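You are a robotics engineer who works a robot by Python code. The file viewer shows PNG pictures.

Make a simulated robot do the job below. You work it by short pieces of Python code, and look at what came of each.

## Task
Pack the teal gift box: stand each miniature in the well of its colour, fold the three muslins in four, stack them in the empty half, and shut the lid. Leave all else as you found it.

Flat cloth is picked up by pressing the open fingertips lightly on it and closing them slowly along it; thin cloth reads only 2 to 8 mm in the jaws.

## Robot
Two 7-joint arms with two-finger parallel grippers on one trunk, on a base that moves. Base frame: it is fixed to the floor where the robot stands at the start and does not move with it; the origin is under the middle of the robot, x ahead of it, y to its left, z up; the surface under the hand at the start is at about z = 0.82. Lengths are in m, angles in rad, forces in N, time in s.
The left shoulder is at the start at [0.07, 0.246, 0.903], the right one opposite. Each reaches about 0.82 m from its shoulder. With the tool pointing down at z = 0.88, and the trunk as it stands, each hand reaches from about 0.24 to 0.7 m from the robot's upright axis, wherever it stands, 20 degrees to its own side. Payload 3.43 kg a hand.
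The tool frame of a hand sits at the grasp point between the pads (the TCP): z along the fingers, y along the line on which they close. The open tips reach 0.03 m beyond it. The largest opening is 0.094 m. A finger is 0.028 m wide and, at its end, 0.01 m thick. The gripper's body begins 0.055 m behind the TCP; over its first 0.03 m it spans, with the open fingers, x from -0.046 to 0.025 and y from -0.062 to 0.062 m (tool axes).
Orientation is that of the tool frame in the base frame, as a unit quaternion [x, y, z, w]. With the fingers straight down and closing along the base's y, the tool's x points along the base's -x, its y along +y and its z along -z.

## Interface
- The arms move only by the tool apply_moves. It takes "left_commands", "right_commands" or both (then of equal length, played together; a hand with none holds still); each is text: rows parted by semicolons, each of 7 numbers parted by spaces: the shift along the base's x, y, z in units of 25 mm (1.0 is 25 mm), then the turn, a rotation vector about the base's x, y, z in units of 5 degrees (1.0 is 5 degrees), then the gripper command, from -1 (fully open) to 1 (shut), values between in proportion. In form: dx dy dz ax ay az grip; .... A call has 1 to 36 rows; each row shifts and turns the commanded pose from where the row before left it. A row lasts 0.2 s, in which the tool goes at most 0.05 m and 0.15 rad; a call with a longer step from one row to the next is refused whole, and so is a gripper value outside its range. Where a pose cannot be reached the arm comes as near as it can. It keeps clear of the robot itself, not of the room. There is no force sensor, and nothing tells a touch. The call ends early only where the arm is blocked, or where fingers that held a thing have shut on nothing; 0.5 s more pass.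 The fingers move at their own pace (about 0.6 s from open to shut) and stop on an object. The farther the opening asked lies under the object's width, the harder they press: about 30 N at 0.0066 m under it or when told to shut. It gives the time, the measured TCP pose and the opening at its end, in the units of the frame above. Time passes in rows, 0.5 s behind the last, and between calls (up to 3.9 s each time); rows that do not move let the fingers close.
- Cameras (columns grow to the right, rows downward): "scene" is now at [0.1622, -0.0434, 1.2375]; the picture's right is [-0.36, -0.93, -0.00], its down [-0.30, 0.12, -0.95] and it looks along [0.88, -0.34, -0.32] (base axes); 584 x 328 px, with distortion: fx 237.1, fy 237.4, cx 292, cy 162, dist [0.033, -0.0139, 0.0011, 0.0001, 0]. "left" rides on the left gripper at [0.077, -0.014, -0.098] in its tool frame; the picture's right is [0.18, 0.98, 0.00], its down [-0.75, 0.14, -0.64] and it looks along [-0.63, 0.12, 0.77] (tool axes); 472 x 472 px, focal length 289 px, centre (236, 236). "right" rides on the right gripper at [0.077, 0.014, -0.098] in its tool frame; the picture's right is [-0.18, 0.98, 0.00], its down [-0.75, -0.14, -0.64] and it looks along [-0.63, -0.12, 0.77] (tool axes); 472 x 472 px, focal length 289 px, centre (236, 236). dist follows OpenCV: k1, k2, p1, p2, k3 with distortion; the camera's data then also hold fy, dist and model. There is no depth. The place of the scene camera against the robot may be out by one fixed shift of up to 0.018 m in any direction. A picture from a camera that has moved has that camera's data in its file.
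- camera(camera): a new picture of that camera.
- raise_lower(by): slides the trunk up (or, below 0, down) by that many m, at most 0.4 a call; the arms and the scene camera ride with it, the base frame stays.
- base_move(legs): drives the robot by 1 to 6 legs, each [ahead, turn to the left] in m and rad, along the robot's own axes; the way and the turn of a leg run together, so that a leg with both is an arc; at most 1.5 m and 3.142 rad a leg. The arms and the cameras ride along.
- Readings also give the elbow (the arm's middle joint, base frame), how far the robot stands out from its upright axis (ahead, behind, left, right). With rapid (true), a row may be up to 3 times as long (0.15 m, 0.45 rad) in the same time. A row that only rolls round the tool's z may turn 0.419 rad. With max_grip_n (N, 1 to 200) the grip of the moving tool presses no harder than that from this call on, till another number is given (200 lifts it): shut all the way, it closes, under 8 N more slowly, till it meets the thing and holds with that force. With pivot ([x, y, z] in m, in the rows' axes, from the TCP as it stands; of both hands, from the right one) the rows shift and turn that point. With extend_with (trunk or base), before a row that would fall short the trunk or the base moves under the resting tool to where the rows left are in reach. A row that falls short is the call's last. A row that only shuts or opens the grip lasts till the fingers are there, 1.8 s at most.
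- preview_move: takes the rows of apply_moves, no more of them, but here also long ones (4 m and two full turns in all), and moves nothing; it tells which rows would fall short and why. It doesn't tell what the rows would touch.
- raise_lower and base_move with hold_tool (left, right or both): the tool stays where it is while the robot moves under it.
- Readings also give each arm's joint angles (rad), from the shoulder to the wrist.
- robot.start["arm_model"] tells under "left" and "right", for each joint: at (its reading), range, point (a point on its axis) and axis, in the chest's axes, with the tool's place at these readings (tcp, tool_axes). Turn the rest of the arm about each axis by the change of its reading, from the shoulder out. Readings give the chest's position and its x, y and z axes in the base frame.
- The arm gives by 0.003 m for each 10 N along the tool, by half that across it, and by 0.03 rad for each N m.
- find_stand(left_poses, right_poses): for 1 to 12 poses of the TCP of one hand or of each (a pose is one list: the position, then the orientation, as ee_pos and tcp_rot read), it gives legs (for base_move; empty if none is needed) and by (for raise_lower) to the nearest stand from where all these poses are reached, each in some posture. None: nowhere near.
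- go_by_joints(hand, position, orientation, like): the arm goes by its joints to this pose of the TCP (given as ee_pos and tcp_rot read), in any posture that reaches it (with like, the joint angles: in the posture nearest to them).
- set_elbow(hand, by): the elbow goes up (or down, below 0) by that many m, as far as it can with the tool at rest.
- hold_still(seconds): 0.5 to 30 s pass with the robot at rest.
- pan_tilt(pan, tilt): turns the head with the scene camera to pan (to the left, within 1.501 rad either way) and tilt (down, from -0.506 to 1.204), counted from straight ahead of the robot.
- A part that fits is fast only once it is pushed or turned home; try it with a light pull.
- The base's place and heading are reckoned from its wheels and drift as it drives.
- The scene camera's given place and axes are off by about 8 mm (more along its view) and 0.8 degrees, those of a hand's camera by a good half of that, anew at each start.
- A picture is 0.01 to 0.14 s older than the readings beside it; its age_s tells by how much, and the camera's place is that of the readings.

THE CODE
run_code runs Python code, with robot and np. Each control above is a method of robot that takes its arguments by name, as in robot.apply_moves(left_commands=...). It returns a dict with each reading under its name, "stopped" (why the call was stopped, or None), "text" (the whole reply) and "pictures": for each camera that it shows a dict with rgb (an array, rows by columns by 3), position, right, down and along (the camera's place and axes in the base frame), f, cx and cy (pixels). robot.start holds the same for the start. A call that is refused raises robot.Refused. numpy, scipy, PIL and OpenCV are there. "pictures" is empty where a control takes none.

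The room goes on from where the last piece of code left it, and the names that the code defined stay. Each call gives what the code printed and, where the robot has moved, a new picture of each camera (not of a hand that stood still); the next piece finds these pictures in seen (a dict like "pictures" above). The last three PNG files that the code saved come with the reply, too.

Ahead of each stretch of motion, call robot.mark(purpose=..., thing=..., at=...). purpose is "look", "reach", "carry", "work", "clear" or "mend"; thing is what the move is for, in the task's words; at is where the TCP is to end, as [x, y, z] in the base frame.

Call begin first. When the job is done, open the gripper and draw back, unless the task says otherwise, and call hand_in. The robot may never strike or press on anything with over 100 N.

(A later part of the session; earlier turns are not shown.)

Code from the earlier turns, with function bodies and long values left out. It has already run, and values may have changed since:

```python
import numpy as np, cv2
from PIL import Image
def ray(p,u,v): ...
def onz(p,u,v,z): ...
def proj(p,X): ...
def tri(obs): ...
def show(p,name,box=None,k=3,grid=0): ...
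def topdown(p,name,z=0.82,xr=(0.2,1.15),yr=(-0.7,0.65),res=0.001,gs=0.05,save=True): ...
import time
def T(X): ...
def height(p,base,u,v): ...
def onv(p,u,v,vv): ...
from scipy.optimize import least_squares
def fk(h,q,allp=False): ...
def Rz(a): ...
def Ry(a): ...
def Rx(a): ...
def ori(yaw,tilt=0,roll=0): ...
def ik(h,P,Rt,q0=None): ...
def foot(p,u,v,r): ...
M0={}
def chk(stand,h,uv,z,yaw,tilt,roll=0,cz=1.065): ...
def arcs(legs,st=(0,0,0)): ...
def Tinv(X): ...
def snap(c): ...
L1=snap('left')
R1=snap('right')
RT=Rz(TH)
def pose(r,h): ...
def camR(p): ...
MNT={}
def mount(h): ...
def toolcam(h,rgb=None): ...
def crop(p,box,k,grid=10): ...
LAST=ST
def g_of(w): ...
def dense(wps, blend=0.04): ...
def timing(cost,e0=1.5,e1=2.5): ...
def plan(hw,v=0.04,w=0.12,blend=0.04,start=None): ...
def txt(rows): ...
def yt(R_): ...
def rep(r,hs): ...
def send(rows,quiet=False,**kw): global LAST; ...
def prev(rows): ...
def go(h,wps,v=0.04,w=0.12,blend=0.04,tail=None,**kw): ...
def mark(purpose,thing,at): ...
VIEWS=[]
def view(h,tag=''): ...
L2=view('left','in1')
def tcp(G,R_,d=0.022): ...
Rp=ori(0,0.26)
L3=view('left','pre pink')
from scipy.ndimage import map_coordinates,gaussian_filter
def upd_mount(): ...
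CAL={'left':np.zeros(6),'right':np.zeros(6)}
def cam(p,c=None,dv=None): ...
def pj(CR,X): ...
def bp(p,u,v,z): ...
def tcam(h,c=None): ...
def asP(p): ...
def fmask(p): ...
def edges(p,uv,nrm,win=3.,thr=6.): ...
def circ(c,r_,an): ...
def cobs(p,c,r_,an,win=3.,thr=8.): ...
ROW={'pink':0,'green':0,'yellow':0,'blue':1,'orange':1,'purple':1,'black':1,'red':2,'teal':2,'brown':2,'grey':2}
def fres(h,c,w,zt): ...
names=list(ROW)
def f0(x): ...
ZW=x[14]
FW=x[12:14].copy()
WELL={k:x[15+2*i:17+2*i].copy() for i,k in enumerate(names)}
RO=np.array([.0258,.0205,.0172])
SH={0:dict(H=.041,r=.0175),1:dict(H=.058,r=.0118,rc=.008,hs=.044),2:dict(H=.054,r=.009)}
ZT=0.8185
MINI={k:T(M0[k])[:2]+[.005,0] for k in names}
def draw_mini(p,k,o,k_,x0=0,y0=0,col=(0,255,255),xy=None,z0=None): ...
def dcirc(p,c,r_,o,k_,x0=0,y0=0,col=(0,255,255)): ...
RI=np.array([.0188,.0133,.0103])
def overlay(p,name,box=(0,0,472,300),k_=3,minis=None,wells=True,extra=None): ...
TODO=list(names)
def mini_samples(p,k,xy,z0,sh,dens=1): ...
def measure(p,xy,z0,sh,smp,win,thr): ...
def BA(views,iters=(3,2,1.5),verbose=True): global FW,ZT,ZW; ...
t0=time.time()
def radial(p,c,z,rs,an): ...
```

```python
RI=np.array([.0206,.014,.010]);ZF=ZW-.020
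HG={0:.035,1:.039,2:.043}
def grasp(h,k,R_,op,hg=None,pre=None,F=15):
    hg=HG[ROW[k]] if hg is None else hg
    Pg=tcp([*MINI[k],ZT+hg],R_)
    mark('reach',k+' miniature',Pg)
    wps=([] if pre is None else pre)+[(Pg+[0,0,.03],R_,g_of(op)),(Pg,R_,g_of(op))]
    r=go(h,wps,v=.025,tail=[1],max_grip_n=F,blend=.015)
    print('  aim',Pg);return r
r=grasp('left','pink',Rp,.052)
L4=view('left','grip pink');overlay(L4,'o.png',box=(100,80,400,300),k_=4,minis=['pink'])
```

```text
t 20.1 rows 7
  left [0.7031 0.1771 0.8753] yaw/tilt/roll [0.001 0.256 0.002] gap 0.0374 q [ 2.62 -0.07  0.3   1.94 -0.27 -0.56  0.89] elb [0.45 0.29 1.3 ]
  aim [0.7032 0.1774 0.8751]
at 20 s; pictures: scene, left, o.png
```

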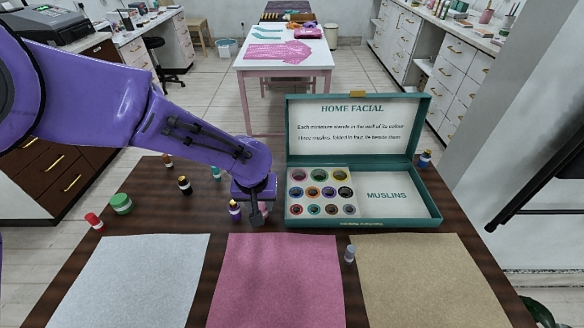

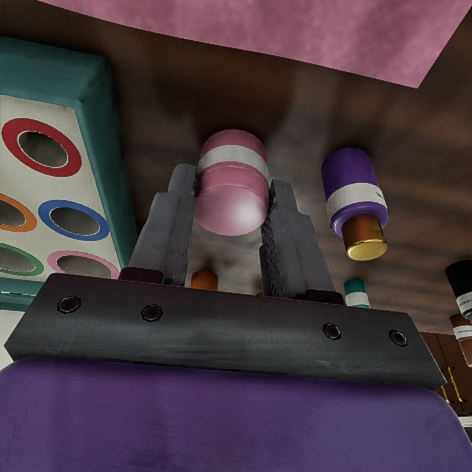

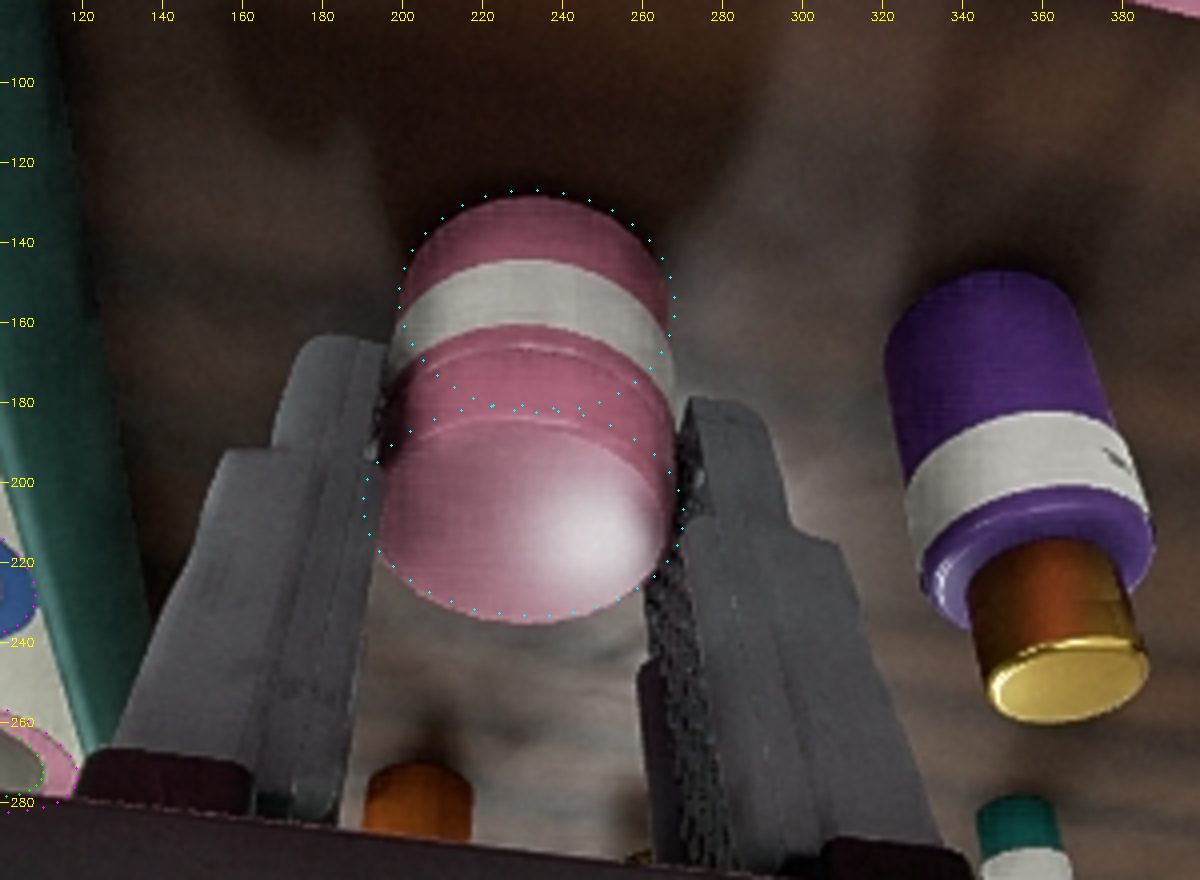

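```python
def measure(p,xy,z0,sh,smp,win,thr):
    kind,an,rk,zf,zc,iscirc=smp;r_=sh[rk];CR=cam(p)
    X=np.stack([xy[0]+r_*np.cos(an),xy[1]+r_*np.sin(an),z0+sh['H']*zf+zc+0*an],1)
    if ((X-CR[0])@CR[1][:,2]).min()<.02: return None
    X2=X+(np.stack([-np.sin(an),np.cos(an),0*an],1) if iscirc else np.array([0,0,1.]))*1e-4
    uv=pj(CR,X);t=pj(CR,X2)-uv;n=np.stack([t[:,1],-t[:,0]],1);n/=np.linalg.norm(n,axis=1)[:,None]
    o=pj(CR,X+1e-4*np.stack([np.cos(an),np.sin(an),0*an],1))-uv;n*=np.sign((n*o).sum(1))[:,None]
    q,ok=edges(p,uv,n,win,thr)
    q=q-BIAS[p['hand']]*n
    return an[ok],(zc+0*an)[ok],q[ok],n[ok]
def fmask(p):
    m=np.zeros((472,472),np.uint8);CR=tcam(p['hand']);g=p['gap']/2
    for sg in(-1,1):
        for (z0,z1,th) in((.030,.0,.011),(.012,-.06,.021)):
            pts=[[x,sg*y,z] for x in(-.0145,.0145) for y in(g-.0005,g+th) for z in(z0,z1)]
            cv2.fillConvexPoly(m,cv2.convexHull(pj(CR,np.array(pts)).round().astype(np.int32)),1)
    poly=[[0,262],[472,308],[472,472],[0,472]] if p['hand']=='left' else [[0,324],[472,268],[472,472],[0,472]]
    cv2.fillPoly(m,[np.array(poly,np.int32)],1)
    return cv2.dilate(m,np.ones((5,5),np.uint8))
L4.pop('_m',None)
L4['wells']=['red','blue','orange'];L4['minis']=['pink','purple']
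for b in(0,.25,.5):
    BIAS={'left':b,'right':b};BA(VIEWS,(3,2,1.5),verbose=False);print(b,ZW,ZT,CAL['left'],{a:{k:round(float(v),4) for k,v in b.items()} for a,b in SH.items()},MINI['pink'],WELL['pink'])
BIAS={'left':.25,'right':.25};BA(VIEWS,(2,1.5))
overlay(L4,'o.png',box=(0,80,400,300),k_=4,minis=['pink','purple'])
```

```text
0 0.8423061984556205 0.8195444380365565 [ 0.0019  0.     -0.0046 -0.0029  0.0082  0.0024] {0: {'H': 0.0398, 'r': 0.0198}, 1: {'H': 0.0582, 'r': 0.0133, 'rc': 0.0085, 'hs': 0.044}, 2: {'H': 0.0546, 'r': 0.0091}} [0.7087 0.1776] [0.8257 0.0758]
0.25 0.8423163825974566 0.8199892473983783 [ 0.0018 -0.0001 -0.0046 -0.0034  0.0083  0.0025] {0: {'H': 0.0396, 'r': 0.0196}, 1: {'H': 0.0579, 'r': 0.0131, 'rc': 0.0083, 'hs': 0.044}, 2: {'H': 0.0544, 'r': 0.0087}} [0.7086 0.1775] [0.8257 0.0759]
0.5 0.8423382745103232 0.8203413800561757 [ 0.0018 -0.0002 -0.0045 -0.0038  0.0084  0.0026] {0: {'H': 0.0394, 'r': 0.0193}, 1: {'H': 0.0577, 'r': 0.0128, 'rc': 0.0081, 'hs': 0.044}, 2: {'H': 0.0541, 'r': 0.0083}} [0.7085 0.1775] [0.8257 0.0759]
rms 0.5 CAL {'left': array([ 0.0018, -0.0001, -0.0046, -0.0034,  0.0084,  0.0024]), 'right': array([ 0.0012,  0.    ,  0.0115, -0.0025,  0.003 , -0.0026])} FW [0.0268 0.0298] ZW 0.8423 ZT 0.8200 RO [0.0273 0.0208 0.0168]
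{0: {'H': 0.0396, 'r': 0.0196}, 1: {'H': 0.0579, 'r': 0.0131, 'rc': 0.0083, 'hs': 0.044}, 2: {'H': 0.0545, 'r': 0.0086}}
  stand 552 [ 0.09  0.12  0.01 -0.81  0.13 -0.71]
  stand 210 [ 0.15  0.02 -0.04 -0.01  0.29  0.32]
  in1 451 [ 0.16  0.16 -0.06 -0.68  0.38 -0.21]
  pre pink 297 [-0.2  -0.18 -0.1   0.44  0.06  0.31]
  grip pink 120 [-0.16 -0.2   0.06  1.26 -0.63  0.52]
  pink well [0.8257 0.0759] mini [0.7086 0.1775]
  green well [0.8258 0.016 ] mini [0.7286 0.5447]
  yellow well [ 0.8257 -0.0435] mini [0.8948 0.2527]
  blue well [0.7609 0.0847] mini [ 0.892  -0.3145]
  orange well [0.761  0.0399] mini [0.8605 0.1751]
  purple well [ 0.7612 -0.005 ] mini [0.7001 0.2408]
  black well [ 0.7611 -0.0499] mini [0.7839 0.3956]
  red well [0.7042 0.0847] mini [0.6726 0.5715]
  teal well [0.7042 0.0399] mini [0.8351 0.321 ]
  brown well [ 0.7043 -0.0051] mini [0.8834 0.4825]
  grey well [ 0.7044 -0.0499] mini [ 0.582  -0.0292]
at 20 s; pictures: o.png
```

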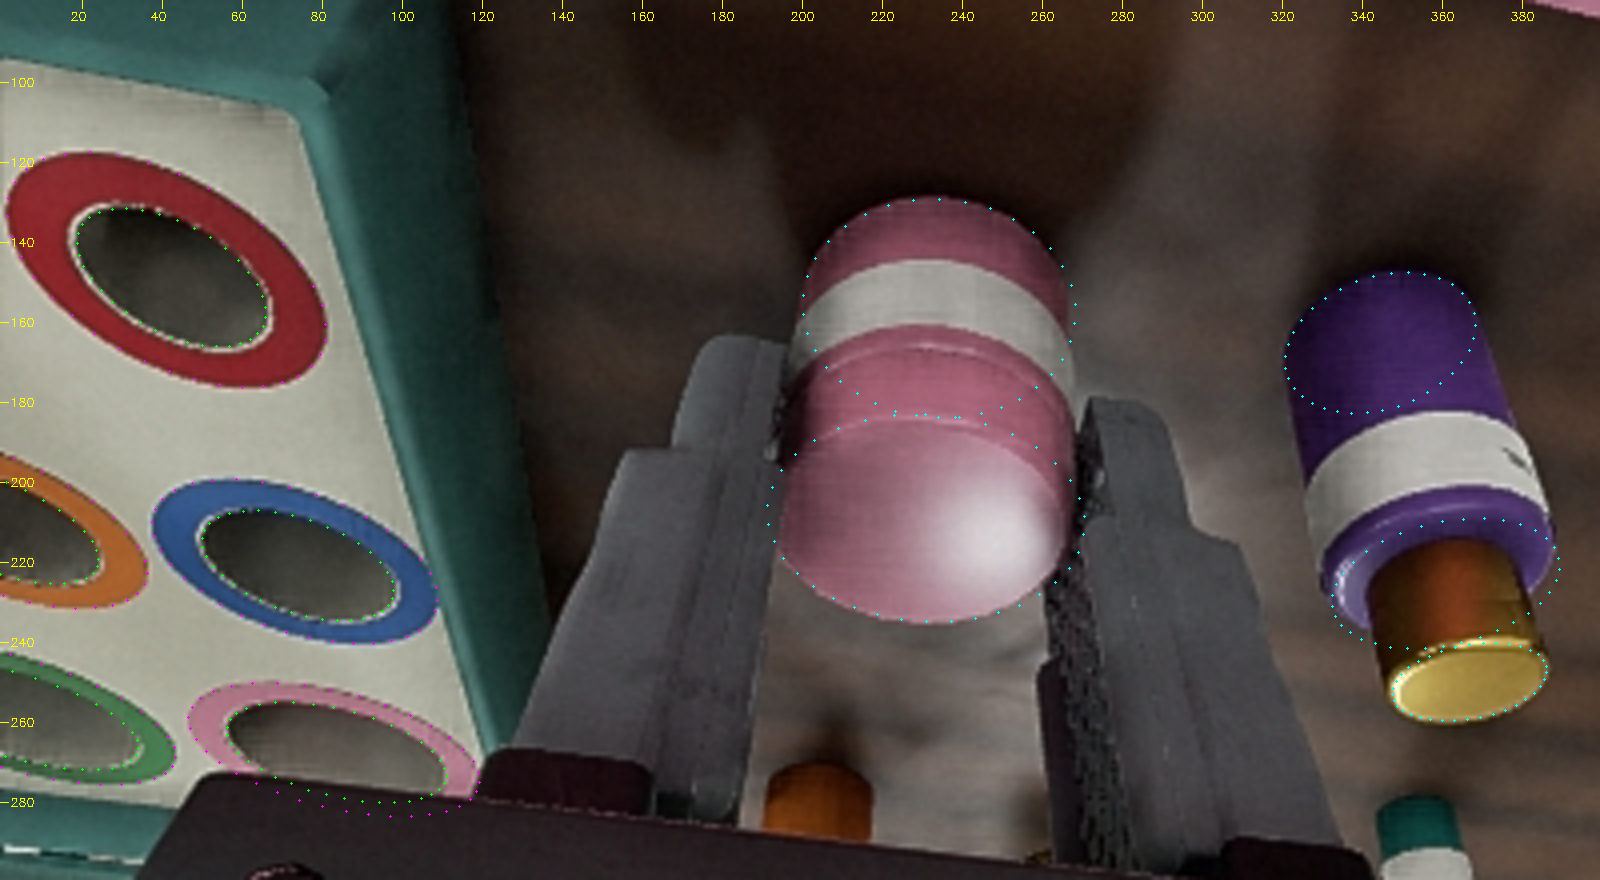

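```python
SH[1]['hs']=.041;ZF=ZW-.020
PLACED=[];HELD={}
def hull(p,k,xy,z0,m,grow=0.001):
    sh=SH[ROW[k]];an=np.linspace(0,2*np.pi,24);CR=cam(p)
    secs=[(0,sh['hs'],sh['r']),(sh['hs'],sh['H'],sh['rc'])] if 'hs' in sh else [(0,sh['H'],sh['r'])]
    for a,b,r_ in secs:
        za=z0+a if z0>ZF+.001 else max(z0+a,ZW)
        X=np.vstack([circ([*xy,za],r_+grow,an),circ([*xy,z0+b],r_+grow,an)])
        if ((X-CR[0])@CR[1][:,2]).min()<.01: continue
        cv2.fillConvexPoly(m,cv2.convexHull(np.clip(pj(CR,X),-2000,2000).round().astype(np.int32)),1)
def toolpose(p):
    # tool pose that agrees with the camera data (finer than the rounded quaternion)
    cam(p);t,Rc=MNT[p['hand']];R_=p['_R']@Rc.T;return p['pose'][0],R_
def fit_mini(p,k,xy,z0,wins=(4,2.5,1.5),tilt_sd=None,parts=('top','bot','side'),occ=None):
    sh=SH[ROW[k]];x=np.r_[xy,0,0];p['_m']=fmask(p)
    if occ is not None: p['_m']=p['_m']|occ
    for win in wins:
        O=[]
        for smp in mini_samples(p,k,x[:2],z0,sh,2):
            if smp[0] not in parts: continue
            m=measure(p,x[:2]+(x[2:]*sh['H'] if smp[0]=='top' else 0),z0,sh,smp,win,6)
            if m is None: continue
            for a,zc,qq,nn in zip(*m): O.append([a,sh[smp[2]],sh['H']*smp[3]+zc,*qq,*nn])
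        O=np.array(O)
        def f(x):
            X=np.stack([x[0]+x[2]*O[:,2]+O[:,1]*np.cos(O[:,0]),x[1]+x[3]*O[:,2]+O[:,1]*np.sin(O[:,0]),z0+O[:,2]-O[:,1]*(x[2]*np.cos(O[:,0])+x[3]*np.sin(O[:,0]))],1)
            e=((pj(cam(p),X)-O[:,3:5])*O[:,5:7]).sum(1)/.6
            return np.r_[np.sign(e)*np.sqrt(2*np.log1p(e*e/2)),x[2:]/(tilt_sd or 1e-6)]
        so=least_squares(f,x,x_scale=[.001,.001,.01,.01]);x=so.x
    p.pop('_m');return x,len(O),float(so.fun.std())
def fit_wells(p,ks,occ,wins=(3,2,1.5)):
    p['_m']=fmask(p)|occ;x=np.zeros(2)
    for win in wins:
        O=[]
        for k in ks:
            an,q,n=cobs(p,[*(WELL[k]+x),ZW],RO[ROW[k]],np.linspace(0,2*np.pi,48,endpoint=False),win)
            for a,qq,nn in zip(an,q,n): O.append([WELL[k][0]+RO[ROW[k]]*np.cos(a),WELL[k][1]+RO[ROW[k]]*np.sin(a),*qq,*nn])
        O=np.array(O)
        if len(O)<4: p.pop('_m');return x,0,0
        def f(x):
            X=np.c_[O[:,:2]+x,np.full(len(O),ZW)];e=((pj(cam(p),X)-O[:,2:4])*O[:,4:6]).sum(1)/.4
            return np.r_[np.sign(e)*np.sqrt(2*np.log1p(e*e/2)),x/.003]
        so=least_squares(f,x,x_scale=.001);x=so.x
    p.pop('_m');return x,len(O),float(so.fun.std())
def take_hold(h,k,p):
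    x,n,sd=fit_mini(p,k,MINI[k],ZT);P,R_=toolpose(p)
    dv=p.get('dv',np.zeros(6))
    HELD[h]=dict(k=k,b=R_.T@(np.r_[x[:2],ZT]-P),R=R_);print('  in hand: foot',x[:2],'was',MINI[k],'n',n,'sd %.2f'%sd,'b',HELD[h]['b'])
def over(h,z,R_=None,off=(0,0)):
    H=HELD[h];R_=H['R'] if R_ is None else R_;return np.r_[WELL[H['k']]+off,z]-R_@H['b']
def check(h,name='o.png'):
    H=HELD[h];k=H['k'];p=view(h,'over '+k);P,R_=toolpose(p);b=P+R_@H['b']
    x,n,sd=fit_mini(p,k,b[:2],b[2],tilt_sd=.02)
    occ=np.zeros((472,472),np.uint8);hull(p,k,x[:2],b[2],occ)
    for j in PLACED: hull(p,j,WELL[j],ZF,occ,.002)
    w1=fit_wells(p,[k],occ);w2=fit_wells(p,names,occ)
    print('  kin foot-well',(b[:2]-WELL[k])*1e3,'z above %.4f'%(b[2]-ZW),'| seen foot-kin',(x[:2]-b[:2])*1e3,'lean',x[2:],n,'%.2f'%sd)
    print('  ring shift own',w1[0]*1e3,w1[1],'%.2f'%w1[2],'all',w2[0]*1e3,w2[1],'%.2f'%w2[2])
    ws=w2[0] if w1[1]<6 else (w1[0]*w1[1]*3+w2[0]*w2[1])/(w1[1]*3+w2[1])
    H['err']=x[:2]-(WELL[k]+ws);H['z']=b[2];H['lean']=x[2:];print('  ERR mm',H['err']*1e3)
    c=pj(cam(p),b)[0].astype(int);x0=int(np.clip(c[0]-130,0,212));y0=int(np.clip(c[1]-110,0,200))
    overlay(p,name,box=(x0,y0,x0+260,y0+220),k_=4,minis=[],extra=lambda o,k_,a,b_:draw_mini(p,k,o,k_,a,b_,xy=x[:2],z0=b[2]))
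    return p
L4.pop('dv',None)
take_hold('left','pink',L4)
def carry(h,zc=.885,via=None,R_=None,v=.04):
    H=HELD[h];P,Rn=pose(LAST,h);R_=H['R'] if R_ is None else R_;Ph=over(h,ZW+.004,R_);dz=zc-ZT
    wps=[(P+[0,0,dz],Rn,1,.03)]+(via or [])+[(over(h,zc,R_),R_,1,.025),(Ph,R_,1)]
    rows=plan({h:wps},v=v);pv=prev(rows)
    if 'every row' not in pv: print(pv);return None
    mark('carry',H['k']+' miniature to its well',over(h,ZF,R_));H['Rp']=R_
    return send(rows)
carry('left',zc=.885);p=check('left')
```

```text
in hand: foot [0.7092 0.1772] was [0.7086 0.1775] n 40 sd 0.72 b [0.0081 0.0001 0.0551]
t 22.3 rows 8
  left [0.8196 0.0762 0.9014] yaw/tilt/roll [ 0.002  0.261 -0.004] gap 0.0374 q [ 2.25 -0.2   0.36  1.18 -0.09 -1.01  0.96] elb [0.51 0.24 1.22]
  kin foot-well [0.1109 0.1916] z above 0.0038 | seen foot-kin [-0.1138  0.1554] lean [-0.0204  0.0006] 40 0.59
  ring shift own [ 0.5581 -0.0684] 29 0.49 all [ 0.8396 -0.0876] 179 0.62
  ERR mm [-0.7505  0.4283]
at 22 s; pictures: scene, left, o.png
```

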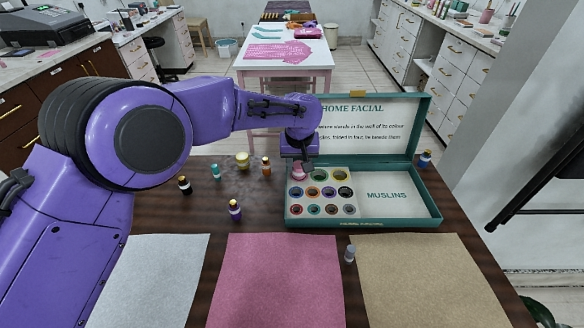

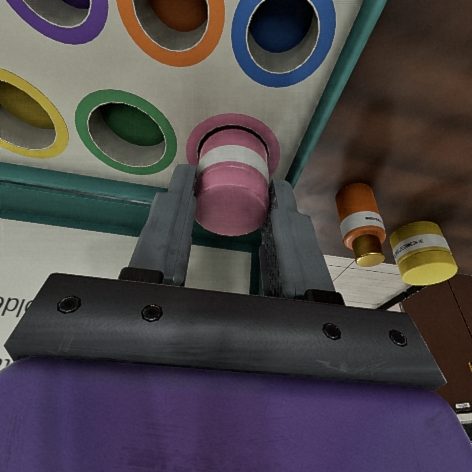

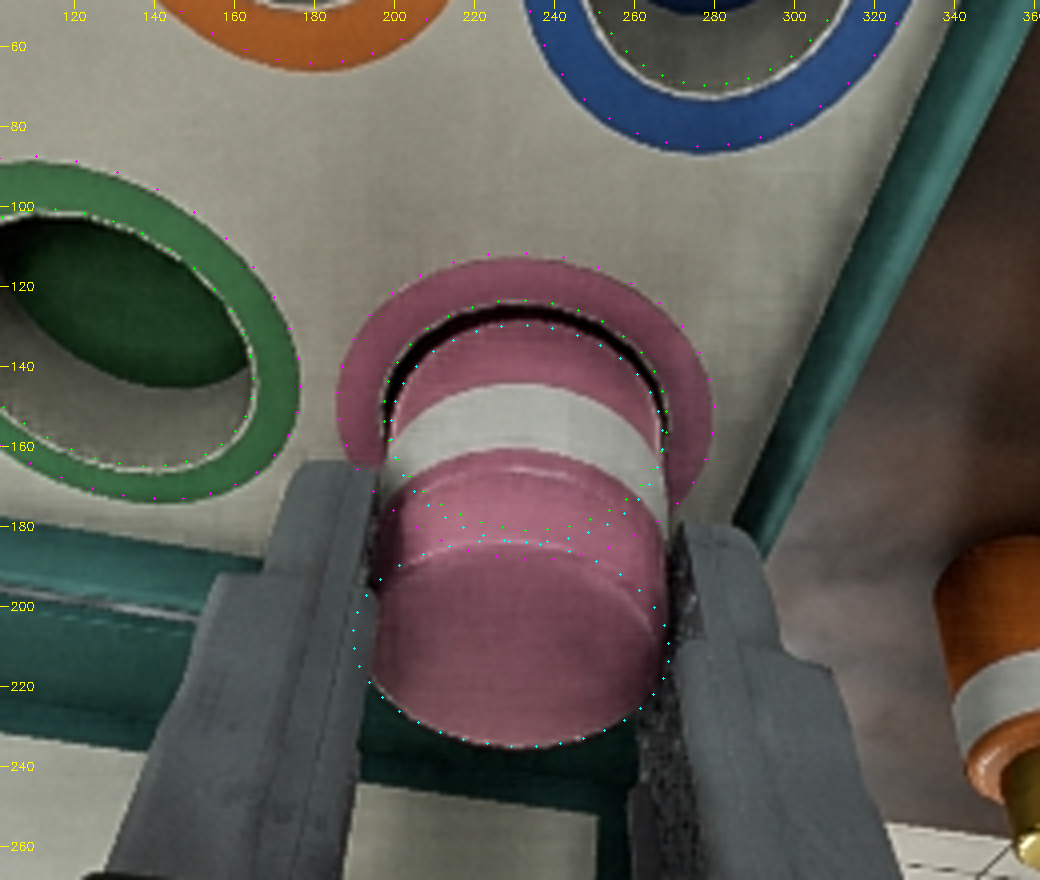

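```python
def fit_pose(p,occ,ks=None,wins=(3,2,1.5),sd=(.0008,.002)):
    p['_m']=fmask(p)|occ;p['dv']=np.zeros(6)
    for win in wins:
        O=[]
        for k in (ks or names):
            an,q,n=cobs(p,[*WELL[k],ZW],RO[ROW[k]],np.linspace(0,2*np.pi,48,endpoint=False),win)
            for a,qq,nn in zip(an,q,n): O.append([WELL[k][0]+RO[ROW[k]]*np.cos(a),WELL[k][1]+RO[ROW[k]]*np.sin(a),ZW,*qq,*nn])
        O=np.array(O).reshape(-1,7)
        def f(x):
            e=((pj(cam(p,None,x),O[:,:3])-O[:,3:5])*O[:,5:7]).sum(1)/.5
            return np.r_[np.sign(e)*np.sqrt(2*np.log1p(e*e/2)),x[:3]/sd[0],x[3:]/sd[1]]
        so=least_squares(f,p['dv'],x_scale=.001);p['dv']=so.x
    p.pop('_m');return len(O),float(so.fun.std())
def ctool(p):
    # tool pose corrected by this view's dv
    P,R_=toolpose(p);C0,R0_=cam(p,None,np.zeros(6));C1,R1_=cam(p);dR=R1_@R0_.T;return C1+dR@(P-C0),dR@R_
def check(h,name='o.png',p=None):
    H=HELD[h];k=H['k'];p=p or view(h,'over '+k);p['dv']=np.zeros(6);P,R_=toolpose(p);b=P+R_@H['b']
    occ=np.zeros((472,472),np.uint8);hull(p,k,b[:2],b[2],occ,.0015)
    for j in PLACED: hull(p,j,WELL[j],ZF,occ,.002)
    n1,sd1=fit_pose(p,occ);P,R_=ctool(p);b2=P+R_@H['b']
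    x,n,sd=fit_mini(p,k,b2[:2],b2[2],wins=(2.5,2,1.5),tilt_sd=.02)
    w1=fit_wells(p,[k],occ)
    print('  kin foot-well',(np.r_[b[:2]-WELL[k],b[2]-ZW])*1e3,'| ring-corrected',np.r_[b2[:2]-WELL[k],b2[2]-ZW]*1e3,n1,'%.2f'%sd1)
    print('  seen foot-well',(x[:2]-WELL[k])*1e3,'lean',x[2:],n,'%.2f'%sd,'own ring',w1[0]*1e3,w1[1])
    H['err']=.5*(x[:2]+b2[:2])-WELL[k];H['z']=b2[2];print('  ERR mm',H['err']*1e3)
    c=pj(cam(p),b)[0].astype(int);x0=int(np.clip(c[0]-130,0,212));y0=int(np.clip(c[1]-110,0,200))
    overlay(p,name,box=(x0,y0,x0+260,y0+240),k_=3,minis=[],extra=lambda o,k_,a,b_:draw_mini(p,k,o,k_,a,b_,xy=x[:2],z0=b2[2]))
    return p
p=check('left',p=p)
def insert(h,up=.001):
    H=HELD[h];P,R_=pose(LAST,h);e=H['err'];P1=P-[e[0],e[1],0]
    dz=H['z']-(ZF+up)
    rows={h:[np.r_[RT@np.r_[-e,-.0005]/.025,0,0,0,1]]+[np.r_[0,0,-(dz-.0005)*f/.025,0,0,0,1] for f in(.14,.2,.26,.25,.15)]}
    r=send(rows);print('  aim',P1-[0,0,dz]);return r
insert('left')
def incheck(h,name='o2.png'):
    H=HELD[h];k=H['k'];p=view(h,'in '+k);P,R_=toolpose(p);b=P+R_@H['b']
    x,n,sd=fit_mini(p,k,b[:2],b[2],wins=(3,2,1.5),parts=('top',))
    print('  foot by hand',np.r_[b[:2]-WELL[k],b[2]-ZF]*1e3,'top seen vs hand',(x[:2]-b[:2])*1e3,n)
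    overlay(p,name,box=(110,60,370,300),k_=3,minis=[],extra=lambda o,k_,a,b_:draw_mini(p,k,o,k_,a,b_,xy=b[:2],z0=b[2]));return p
p=incheck('left')
```

```text
kin foot-well [0.1109 0.1916 3.7919] | ring-corrected [-0.4699  0.1967  3.34  ] 179 0.42
  seen foot-well [-0.5906  0.3493] lean [-0.0208  0.0005] 40 0.60 own ring [-0.28   -0.1032] 29
  ERR mm [-0.5303  0.273 ]
t 23.8 rows 6
  left [0.8202 0.0758 0.8794] yaw/tilt/roll [ 0.004  0.259 -0.006] gap 0.0374 q [ 2.21 -0.22  0.34  1.17 -0.1  -0.96  0.96] elb [0.52 0.24 1.21]
  aim [0.8201 0.076  0.8791]
  foot by hand [ 0.722  -0.342   1.7904] top seen vs hand [0.0241 0.2586] 19
at 24 s; pictures: scene, left, o.png, o2.png
```

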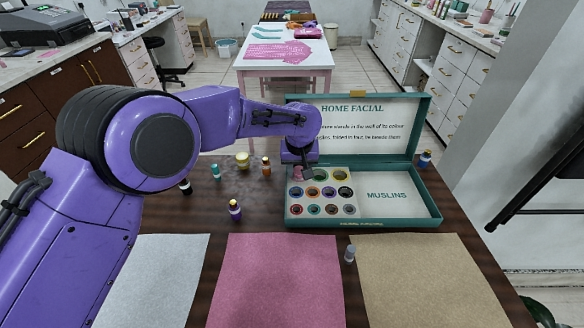

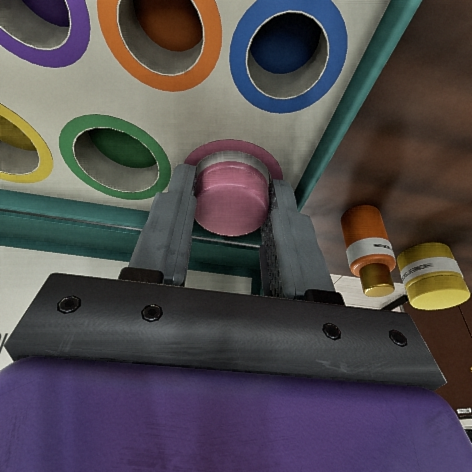

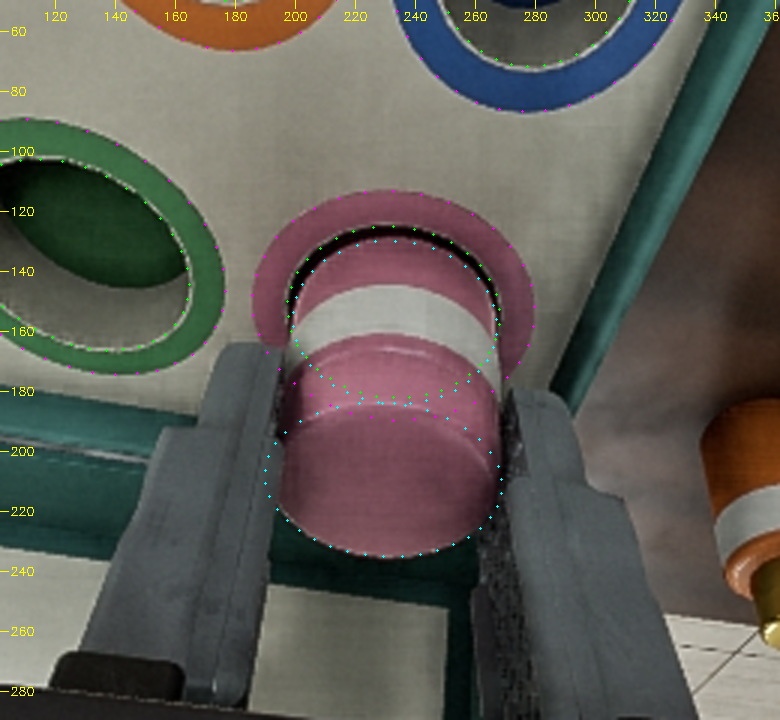

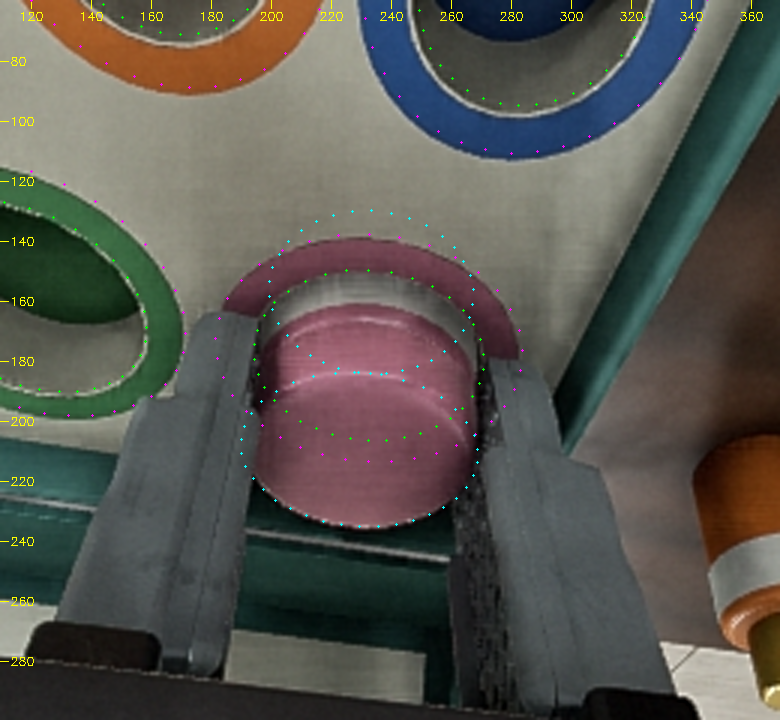

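```python
def leave(h,nxt,extra=.0045,up=.055,purpose='reach',thing='',at=None,v=.04):
    H=HELD.pop(h);k=H['k'];PLACED.append(k);TODO.remove(k)
    g=g_of(2*SH[ROW[k]]['r']+extra);P,R_=pose(LAST,h)
    mark('clear',k+' miniature',P+[0,0,up])
    send({h:[np.r_[np.zeros(6),g]]},quiet=True);P,R_=pose(LAST,h)
    rows=plan({h:[(P+[0,0,.028],R_,g,0),(P+[0,0,up+.015],R_,g,.03)]+nxt},v=v);pv=prev(rows)
    if 'every row' not in pv: print(pv);return None
    mark(purpose,thing,at if at is not None else nxt[-1][0]);return send(rows)
def pregrasp(k,R_,op,dz=.05): return (tcp([*MINI[k],ZT+HG[ROW[k]]],R_)+[0,0,dz],R_,g_of(op))
def look_mini(h,k,name='o.png'):
    p=view(h,'pre '+k);x,n,sd=fit_mini(p,k,MINI[k],ZT,wins=(6,4,2.5,1.5));print('  ',k,'seen',x[:2],'was',MINI[k],n,'%.2f'%sd);MINI[k]=x[:2]
    overlay(p,name,box=(60,20,420,290),k_=3,minis=[k],wells=False);return p
HG={0:.036,1:.036,2:.043}
Rg=ori(0,.33)
r=leave('left',[(tcp([.75,.45,.93],Rg),Rg,g_of(.056)),pregrasp('green',Rg,.056)],thing='green miniature',at=pregrasp('green',Rg,.056,0)[0])
p=look_mini('left','green')
```

```text
t 28.2 rows 16
  left [0.7221 0.5451 0.9273] yaw/tilt/roll [-0.005  0.326  0.001] gap 0.0554 q [ 2.96  0.64 -0.39  1.82 -0.4  -0.74  0.11] elb [0.37 0.51 1.28]
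   green seen [0.7303 0.5444] was [0.7286 0.5447] 57 0.57
at 28 s; pictures: scene, left, o.png
```

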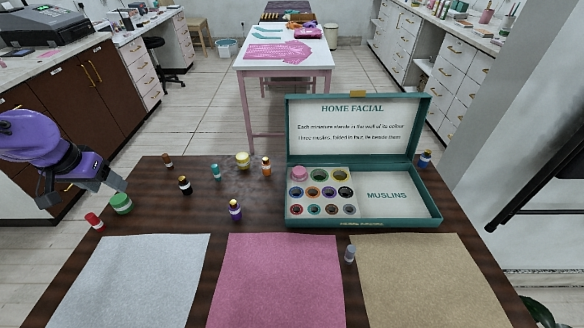

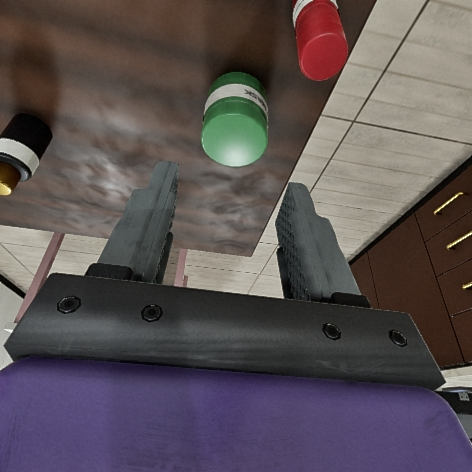

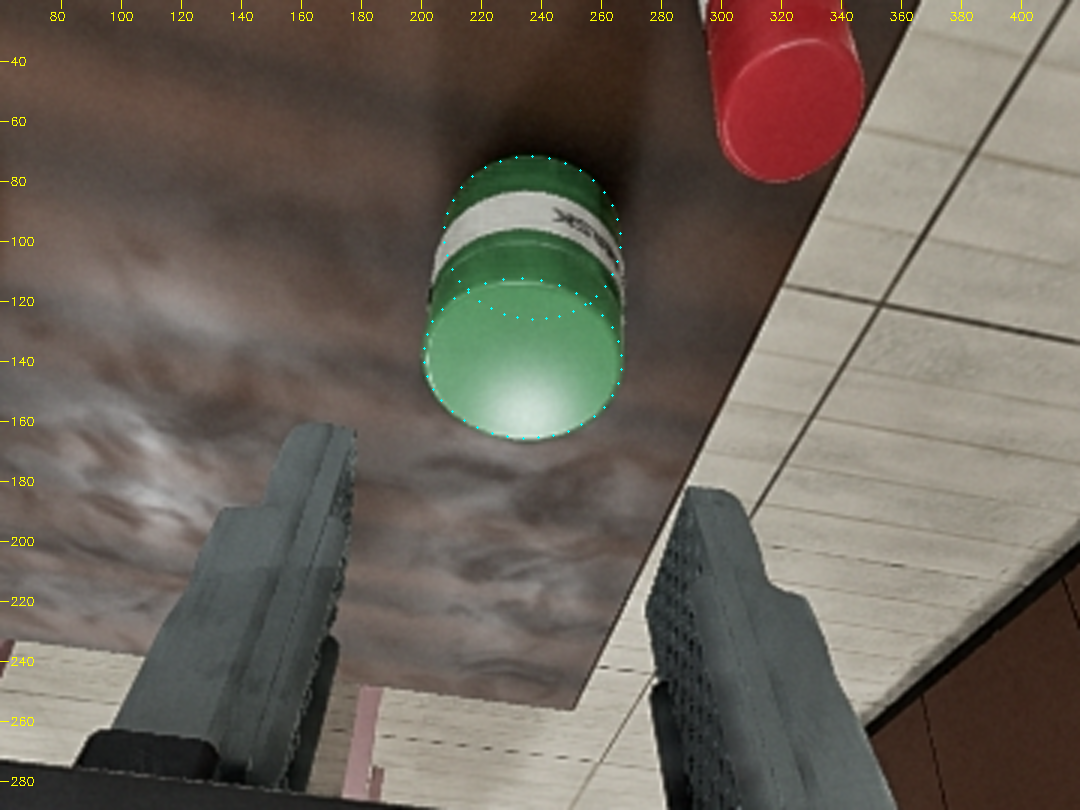

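```python
MINI['red']=bp(p,323.5,56.5,ZT+.0545)[:2];print(MINI['red'])
def pick(h,k,R_,op,hg=None):
    grasp(h,k,R_,op,hg);p=view(h,'grip '+k);take_hold(h,k,p);return p
p=pick('left','green',Rg,.056)
r=carry('left',zc=.897);p=check('left')
```

```text
[0.6681 0.5709]
t 30.8 rows 6
  left [0.723  0.5444 0.8763] yaw/tilt/roll [0.004 0.336 0.003] gap 0.0387 q [ 2.84  0.67 -0.38  1.84 -0.47 -0.57  0.09] elb [0.4  0.51 1.26]
  aim [0.7232 0.5444 0.8768]
  in hand: foot [0.7306 0.5447] was [0.7303 0.5444] n 41 sd 0.60 b [0.0113 0.0001 0.0557]
t 35.2 rows 19
  left [0.8184 0.0154 0.9023] yaw/tilt/roll [0.004 0.333 0.004] gap 0.0387 q [ 2.16 -0.26  0.5   1.03 -0.3  -1.08  1.18] elb [0.52 0.22 1.19]
  kin foot-well [ 0.0886 -0.3274  3.6582] | ring-corrected [-0.4498  0.1368  2.8614] 222 0.42
  seen foot-well [-0.5992  0.1503] lean [ 0.0071 -0.0155] 40 0.40 own ring [-0.2116  0.0268] 30
  ERR mm [-0.5245  0.1435]
at 35 s; pictures: scene, left, o.png
```

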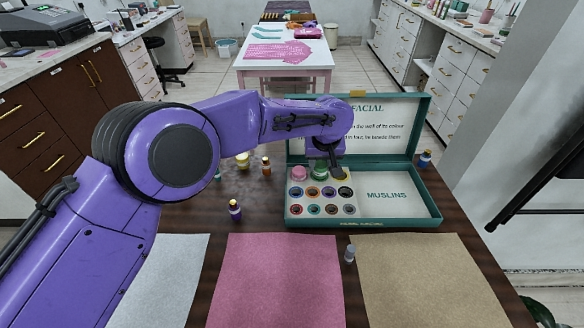

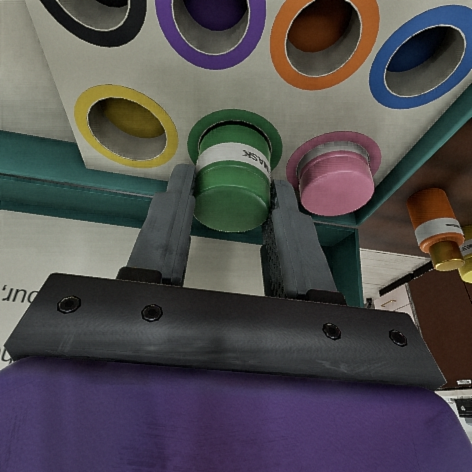

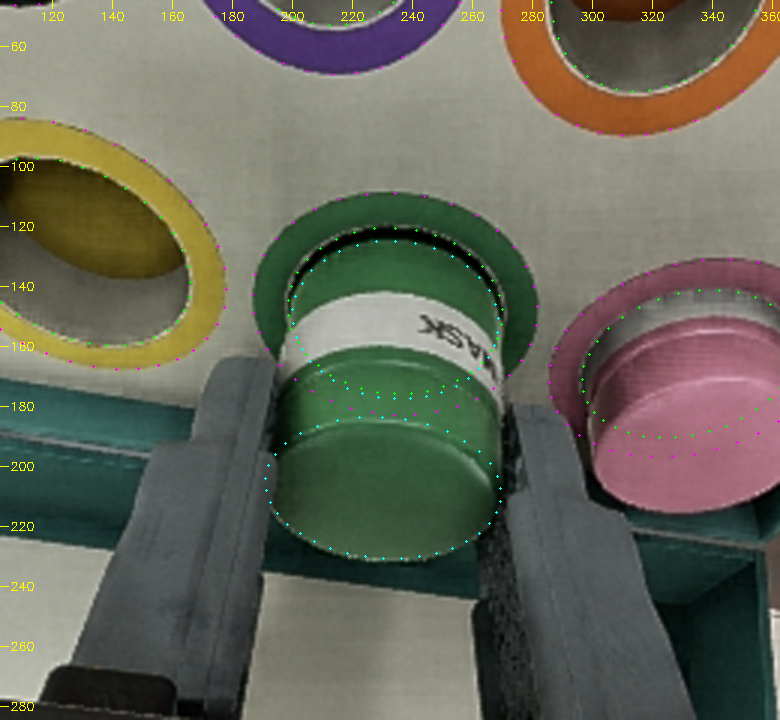

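```python
def incheck(h,name='o2.png'):
    H=HELD[h];k=H['k'];p=view(h,'in '+k);P,R_=toolpose(p);b=P+R_@H['b']
    x,n,sd=fit_mini(p,k,b[:2],b[2],wins=(3,2,1.5),parts=('top',))
    d=np.r_[b[:2]-WELL[k],b[2]-ZF]*1e3;e=(x[:2]-b[:2])*1e3
    ok=np.abs(e).max()<1.3 and n>=8 and d[2]<H.get('up',0)*1e3+3.5 and not LAST['stopped']
    print('  foot by hand',d,'top seen vs hand',e,n,'OK' if ok else 'NOT OK')
    overlay(p,name,box=(110,60,370,300),k_=3,minis=[],extra=lambda o,k_,a,b_:draw_mini(p,k,o,k_,a,b_,xy=b[:2],z0=b[2]));return ok
insert('left')
if incheck('left'):
    Ry_=ori(-.05,.42)
    r=leave('left',[(tcp([.83,.16,.945],Ry_),Ry_,g_of(.056)),pregrasp('yellow',Ry_,.056)],thing='yellow miniature',at=pregrasp('yellow',Ry_,.056,0)[0])
    p=look_mini('left','yellow')
```

```text
t 36.9 rows 6
  left [0.8195 0.0153 0.881 ] yaw/tilt/roll [0.004 0.333 0.004] gap 0.0387 q [ 2.12 -0.27  0.48  1.02 -0.32 -1.04  1.18] elb [0.52 0.22 1.18]
  aim [0.8189 0.0152 0.8804]
  foot by hand [ 1.1144 -0.3621  2.3561] top seen vs hand [0.7257 0.0704] 21 OK
t 40.2 rows 11
  left [0.8855 0.2537 0.9252] yaw/tilt/roll [-0.054  0.415 -0.001] gap 0.0557 q [ 2.29  0.26  0.38  1.31 -0.52 -0.84  0.75] elb [0.52 0.38 1.23]
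   yellow seen [0.8966 0.2521] was [0.8948 0.2527] 58 0.69
at 40 s; pictures: scene, left, o2.png, o.png
```

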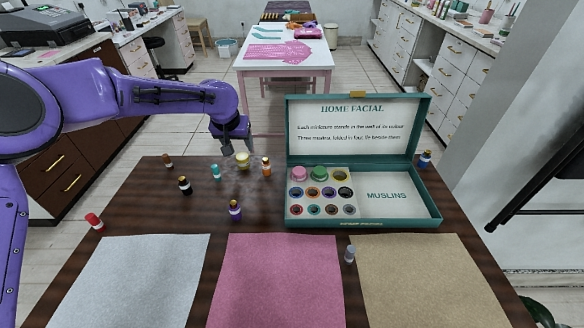

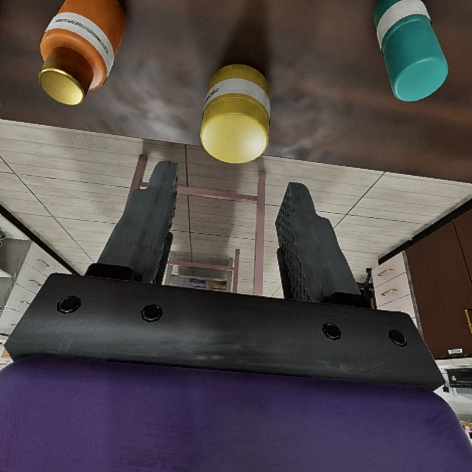

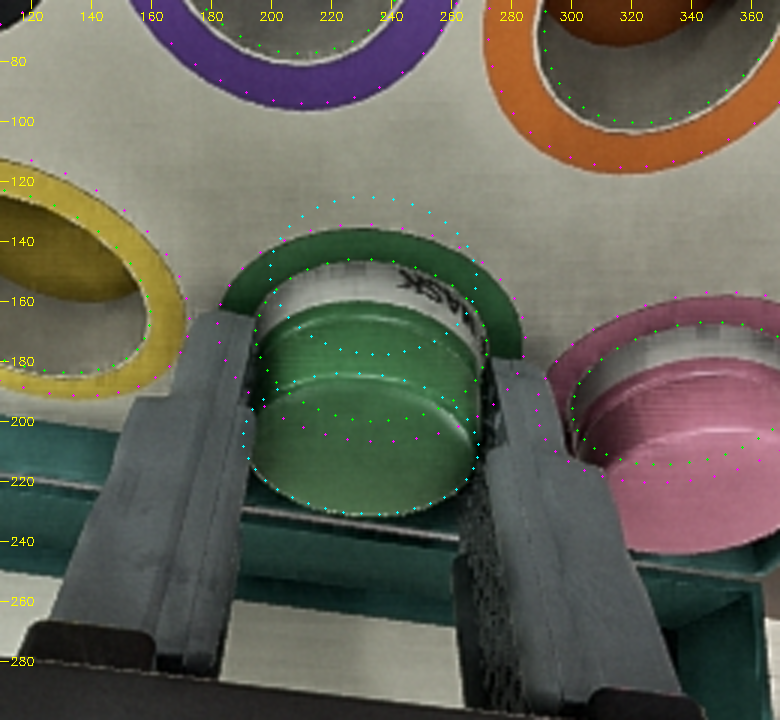

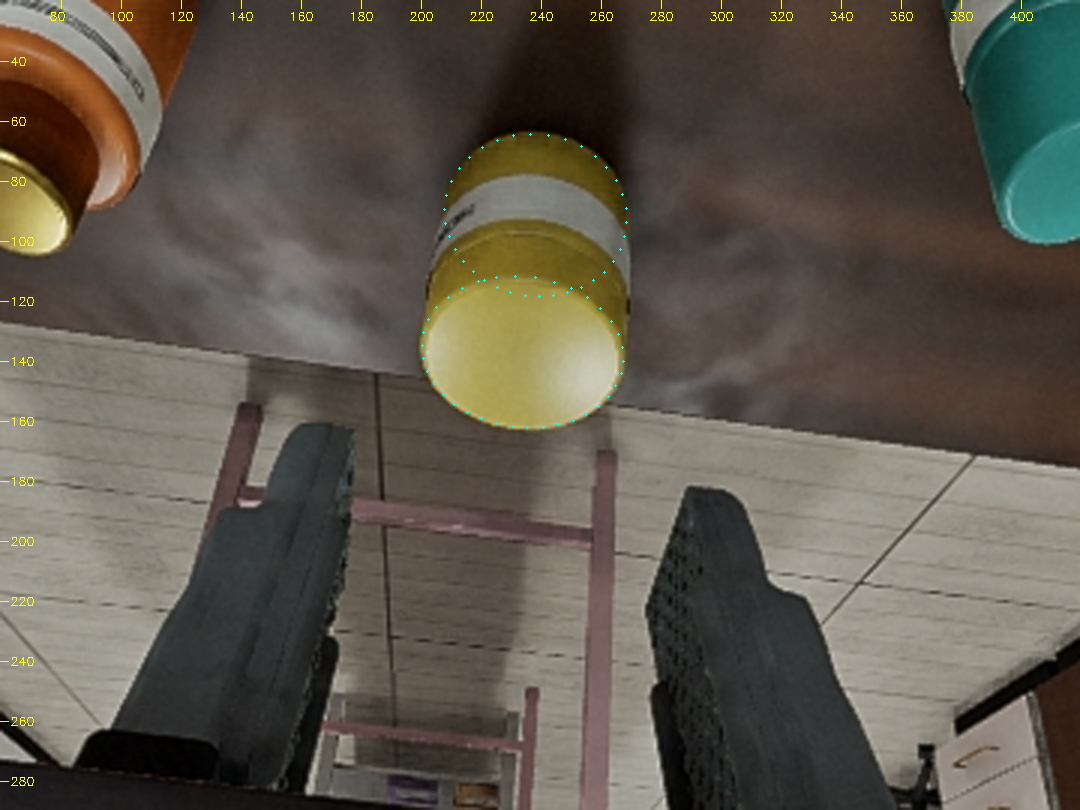

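```python
p=pick('left','yellow',Ry_,.056,.037)
def at_foot(h,X,R_): return np.array(X,float)-R_@HELD[h]['b']
Rw=Rz(-.07)@HELD['left']['R']
r=carry('left',zc=.895,R_=Rw,via=[(at_foot('left',[.812,.205,.90],Rw),Rw,1,.04)]);p=check('left')
```

```text
t 42.2 rows 5
  left [0.8876 0.2519 0.8776] yaw/tilt/roll [-0.046  0.425  0.001] gap 0.039 q [ 2.21  0.23  0.34  1.31 -0.57 -0.72  0.76] elb [0.53 0.37 1.21]
  aim [0.8876 0.2526 0.8771]
  in hand: foot [0.8968 0.2514] was [0.8966 0.2521] n 43 sd 0.59 b [ 0.0153 -0.0001  0.0563]
t 45.6 rows 14
  left [ 0.8165 -0.0424  0.904 ] yaw/tilt/roll [-0.117  0.424 -0.002] gap 0.0387 q [ 2.05 -0.29  0.68  0.91 -0.56 -1.1   1.24] elb [0.52 0.21 1.17]
  kin foot-well [-0.0988 -0.3598  4.07  ] | ring-corrected [-0.6056  1.0075  3.1684] 161 0.54
  seen foot-well [-1.0343  0.9707] lean [-0.0107 -0.0128] 32 0.49 own ring [-0.0993 -0.1886] 32
  ERR mm [-0.82    0.9891]
at 46 s; pictures: scene, left, o.png
```

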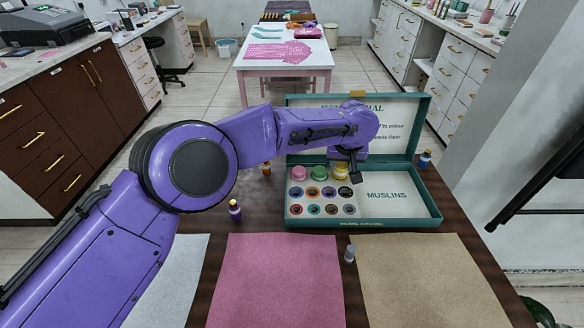

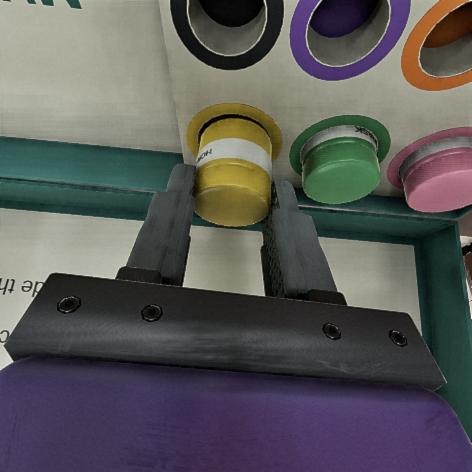

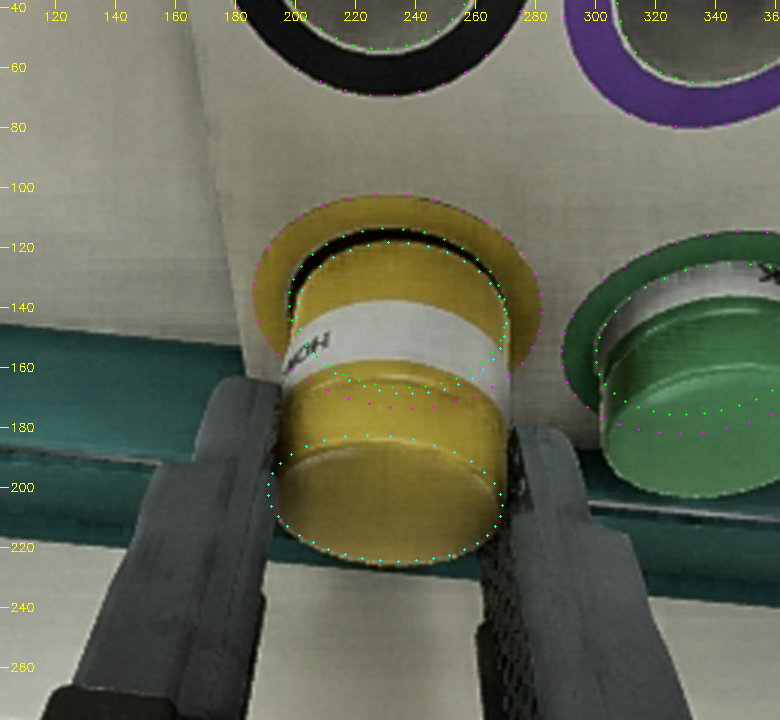

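```python
HG[1]=.038
insert('left')
if incheck('left'):
    Rb=ori(0,.28)
    r=leave('left',[(tcp([.79,.28,.935],Rb),Rb,g_of(.044)),pregrasp('black',Rb,.044,.055)],thing='black miniature',at=pregrasp('black',Rb,.044,0)[0])
    p=look_mini('left','black')
```

```text
t 47.4 rows 6
  left [ 0.8173 -0.0431  0.8818] yaw/tilt/roll [-0.117  0.424 -0.002] gap 0.0387 q [ 2.01 -0.31  0.65  0.9  -0.58 -1.06  1.24] elb [0.52 0.2  1.16]
  aim [ 0.8173 -0.0434  0.8818]
  foot by hand [ 0.6722 -0.9965  1.8701] top seen vs hand [0.9598 0.1493] 21 OK
t 51.7 rows 15
  left [0.7773 0.3954 0.9342] yaw/tilt/roll [-0.004  0.277  0.001] gap 0.0438 q [ 2.64  0.78  0.28  1.75 -0.78 -1.07  0.85] elb [0.44 0.52 1.23]
   black seen [0.7848 0.3956] was [0.7839 0.3956] 54 0.46
at 52 s; pictures: scene, left, o2.png, o.png
```

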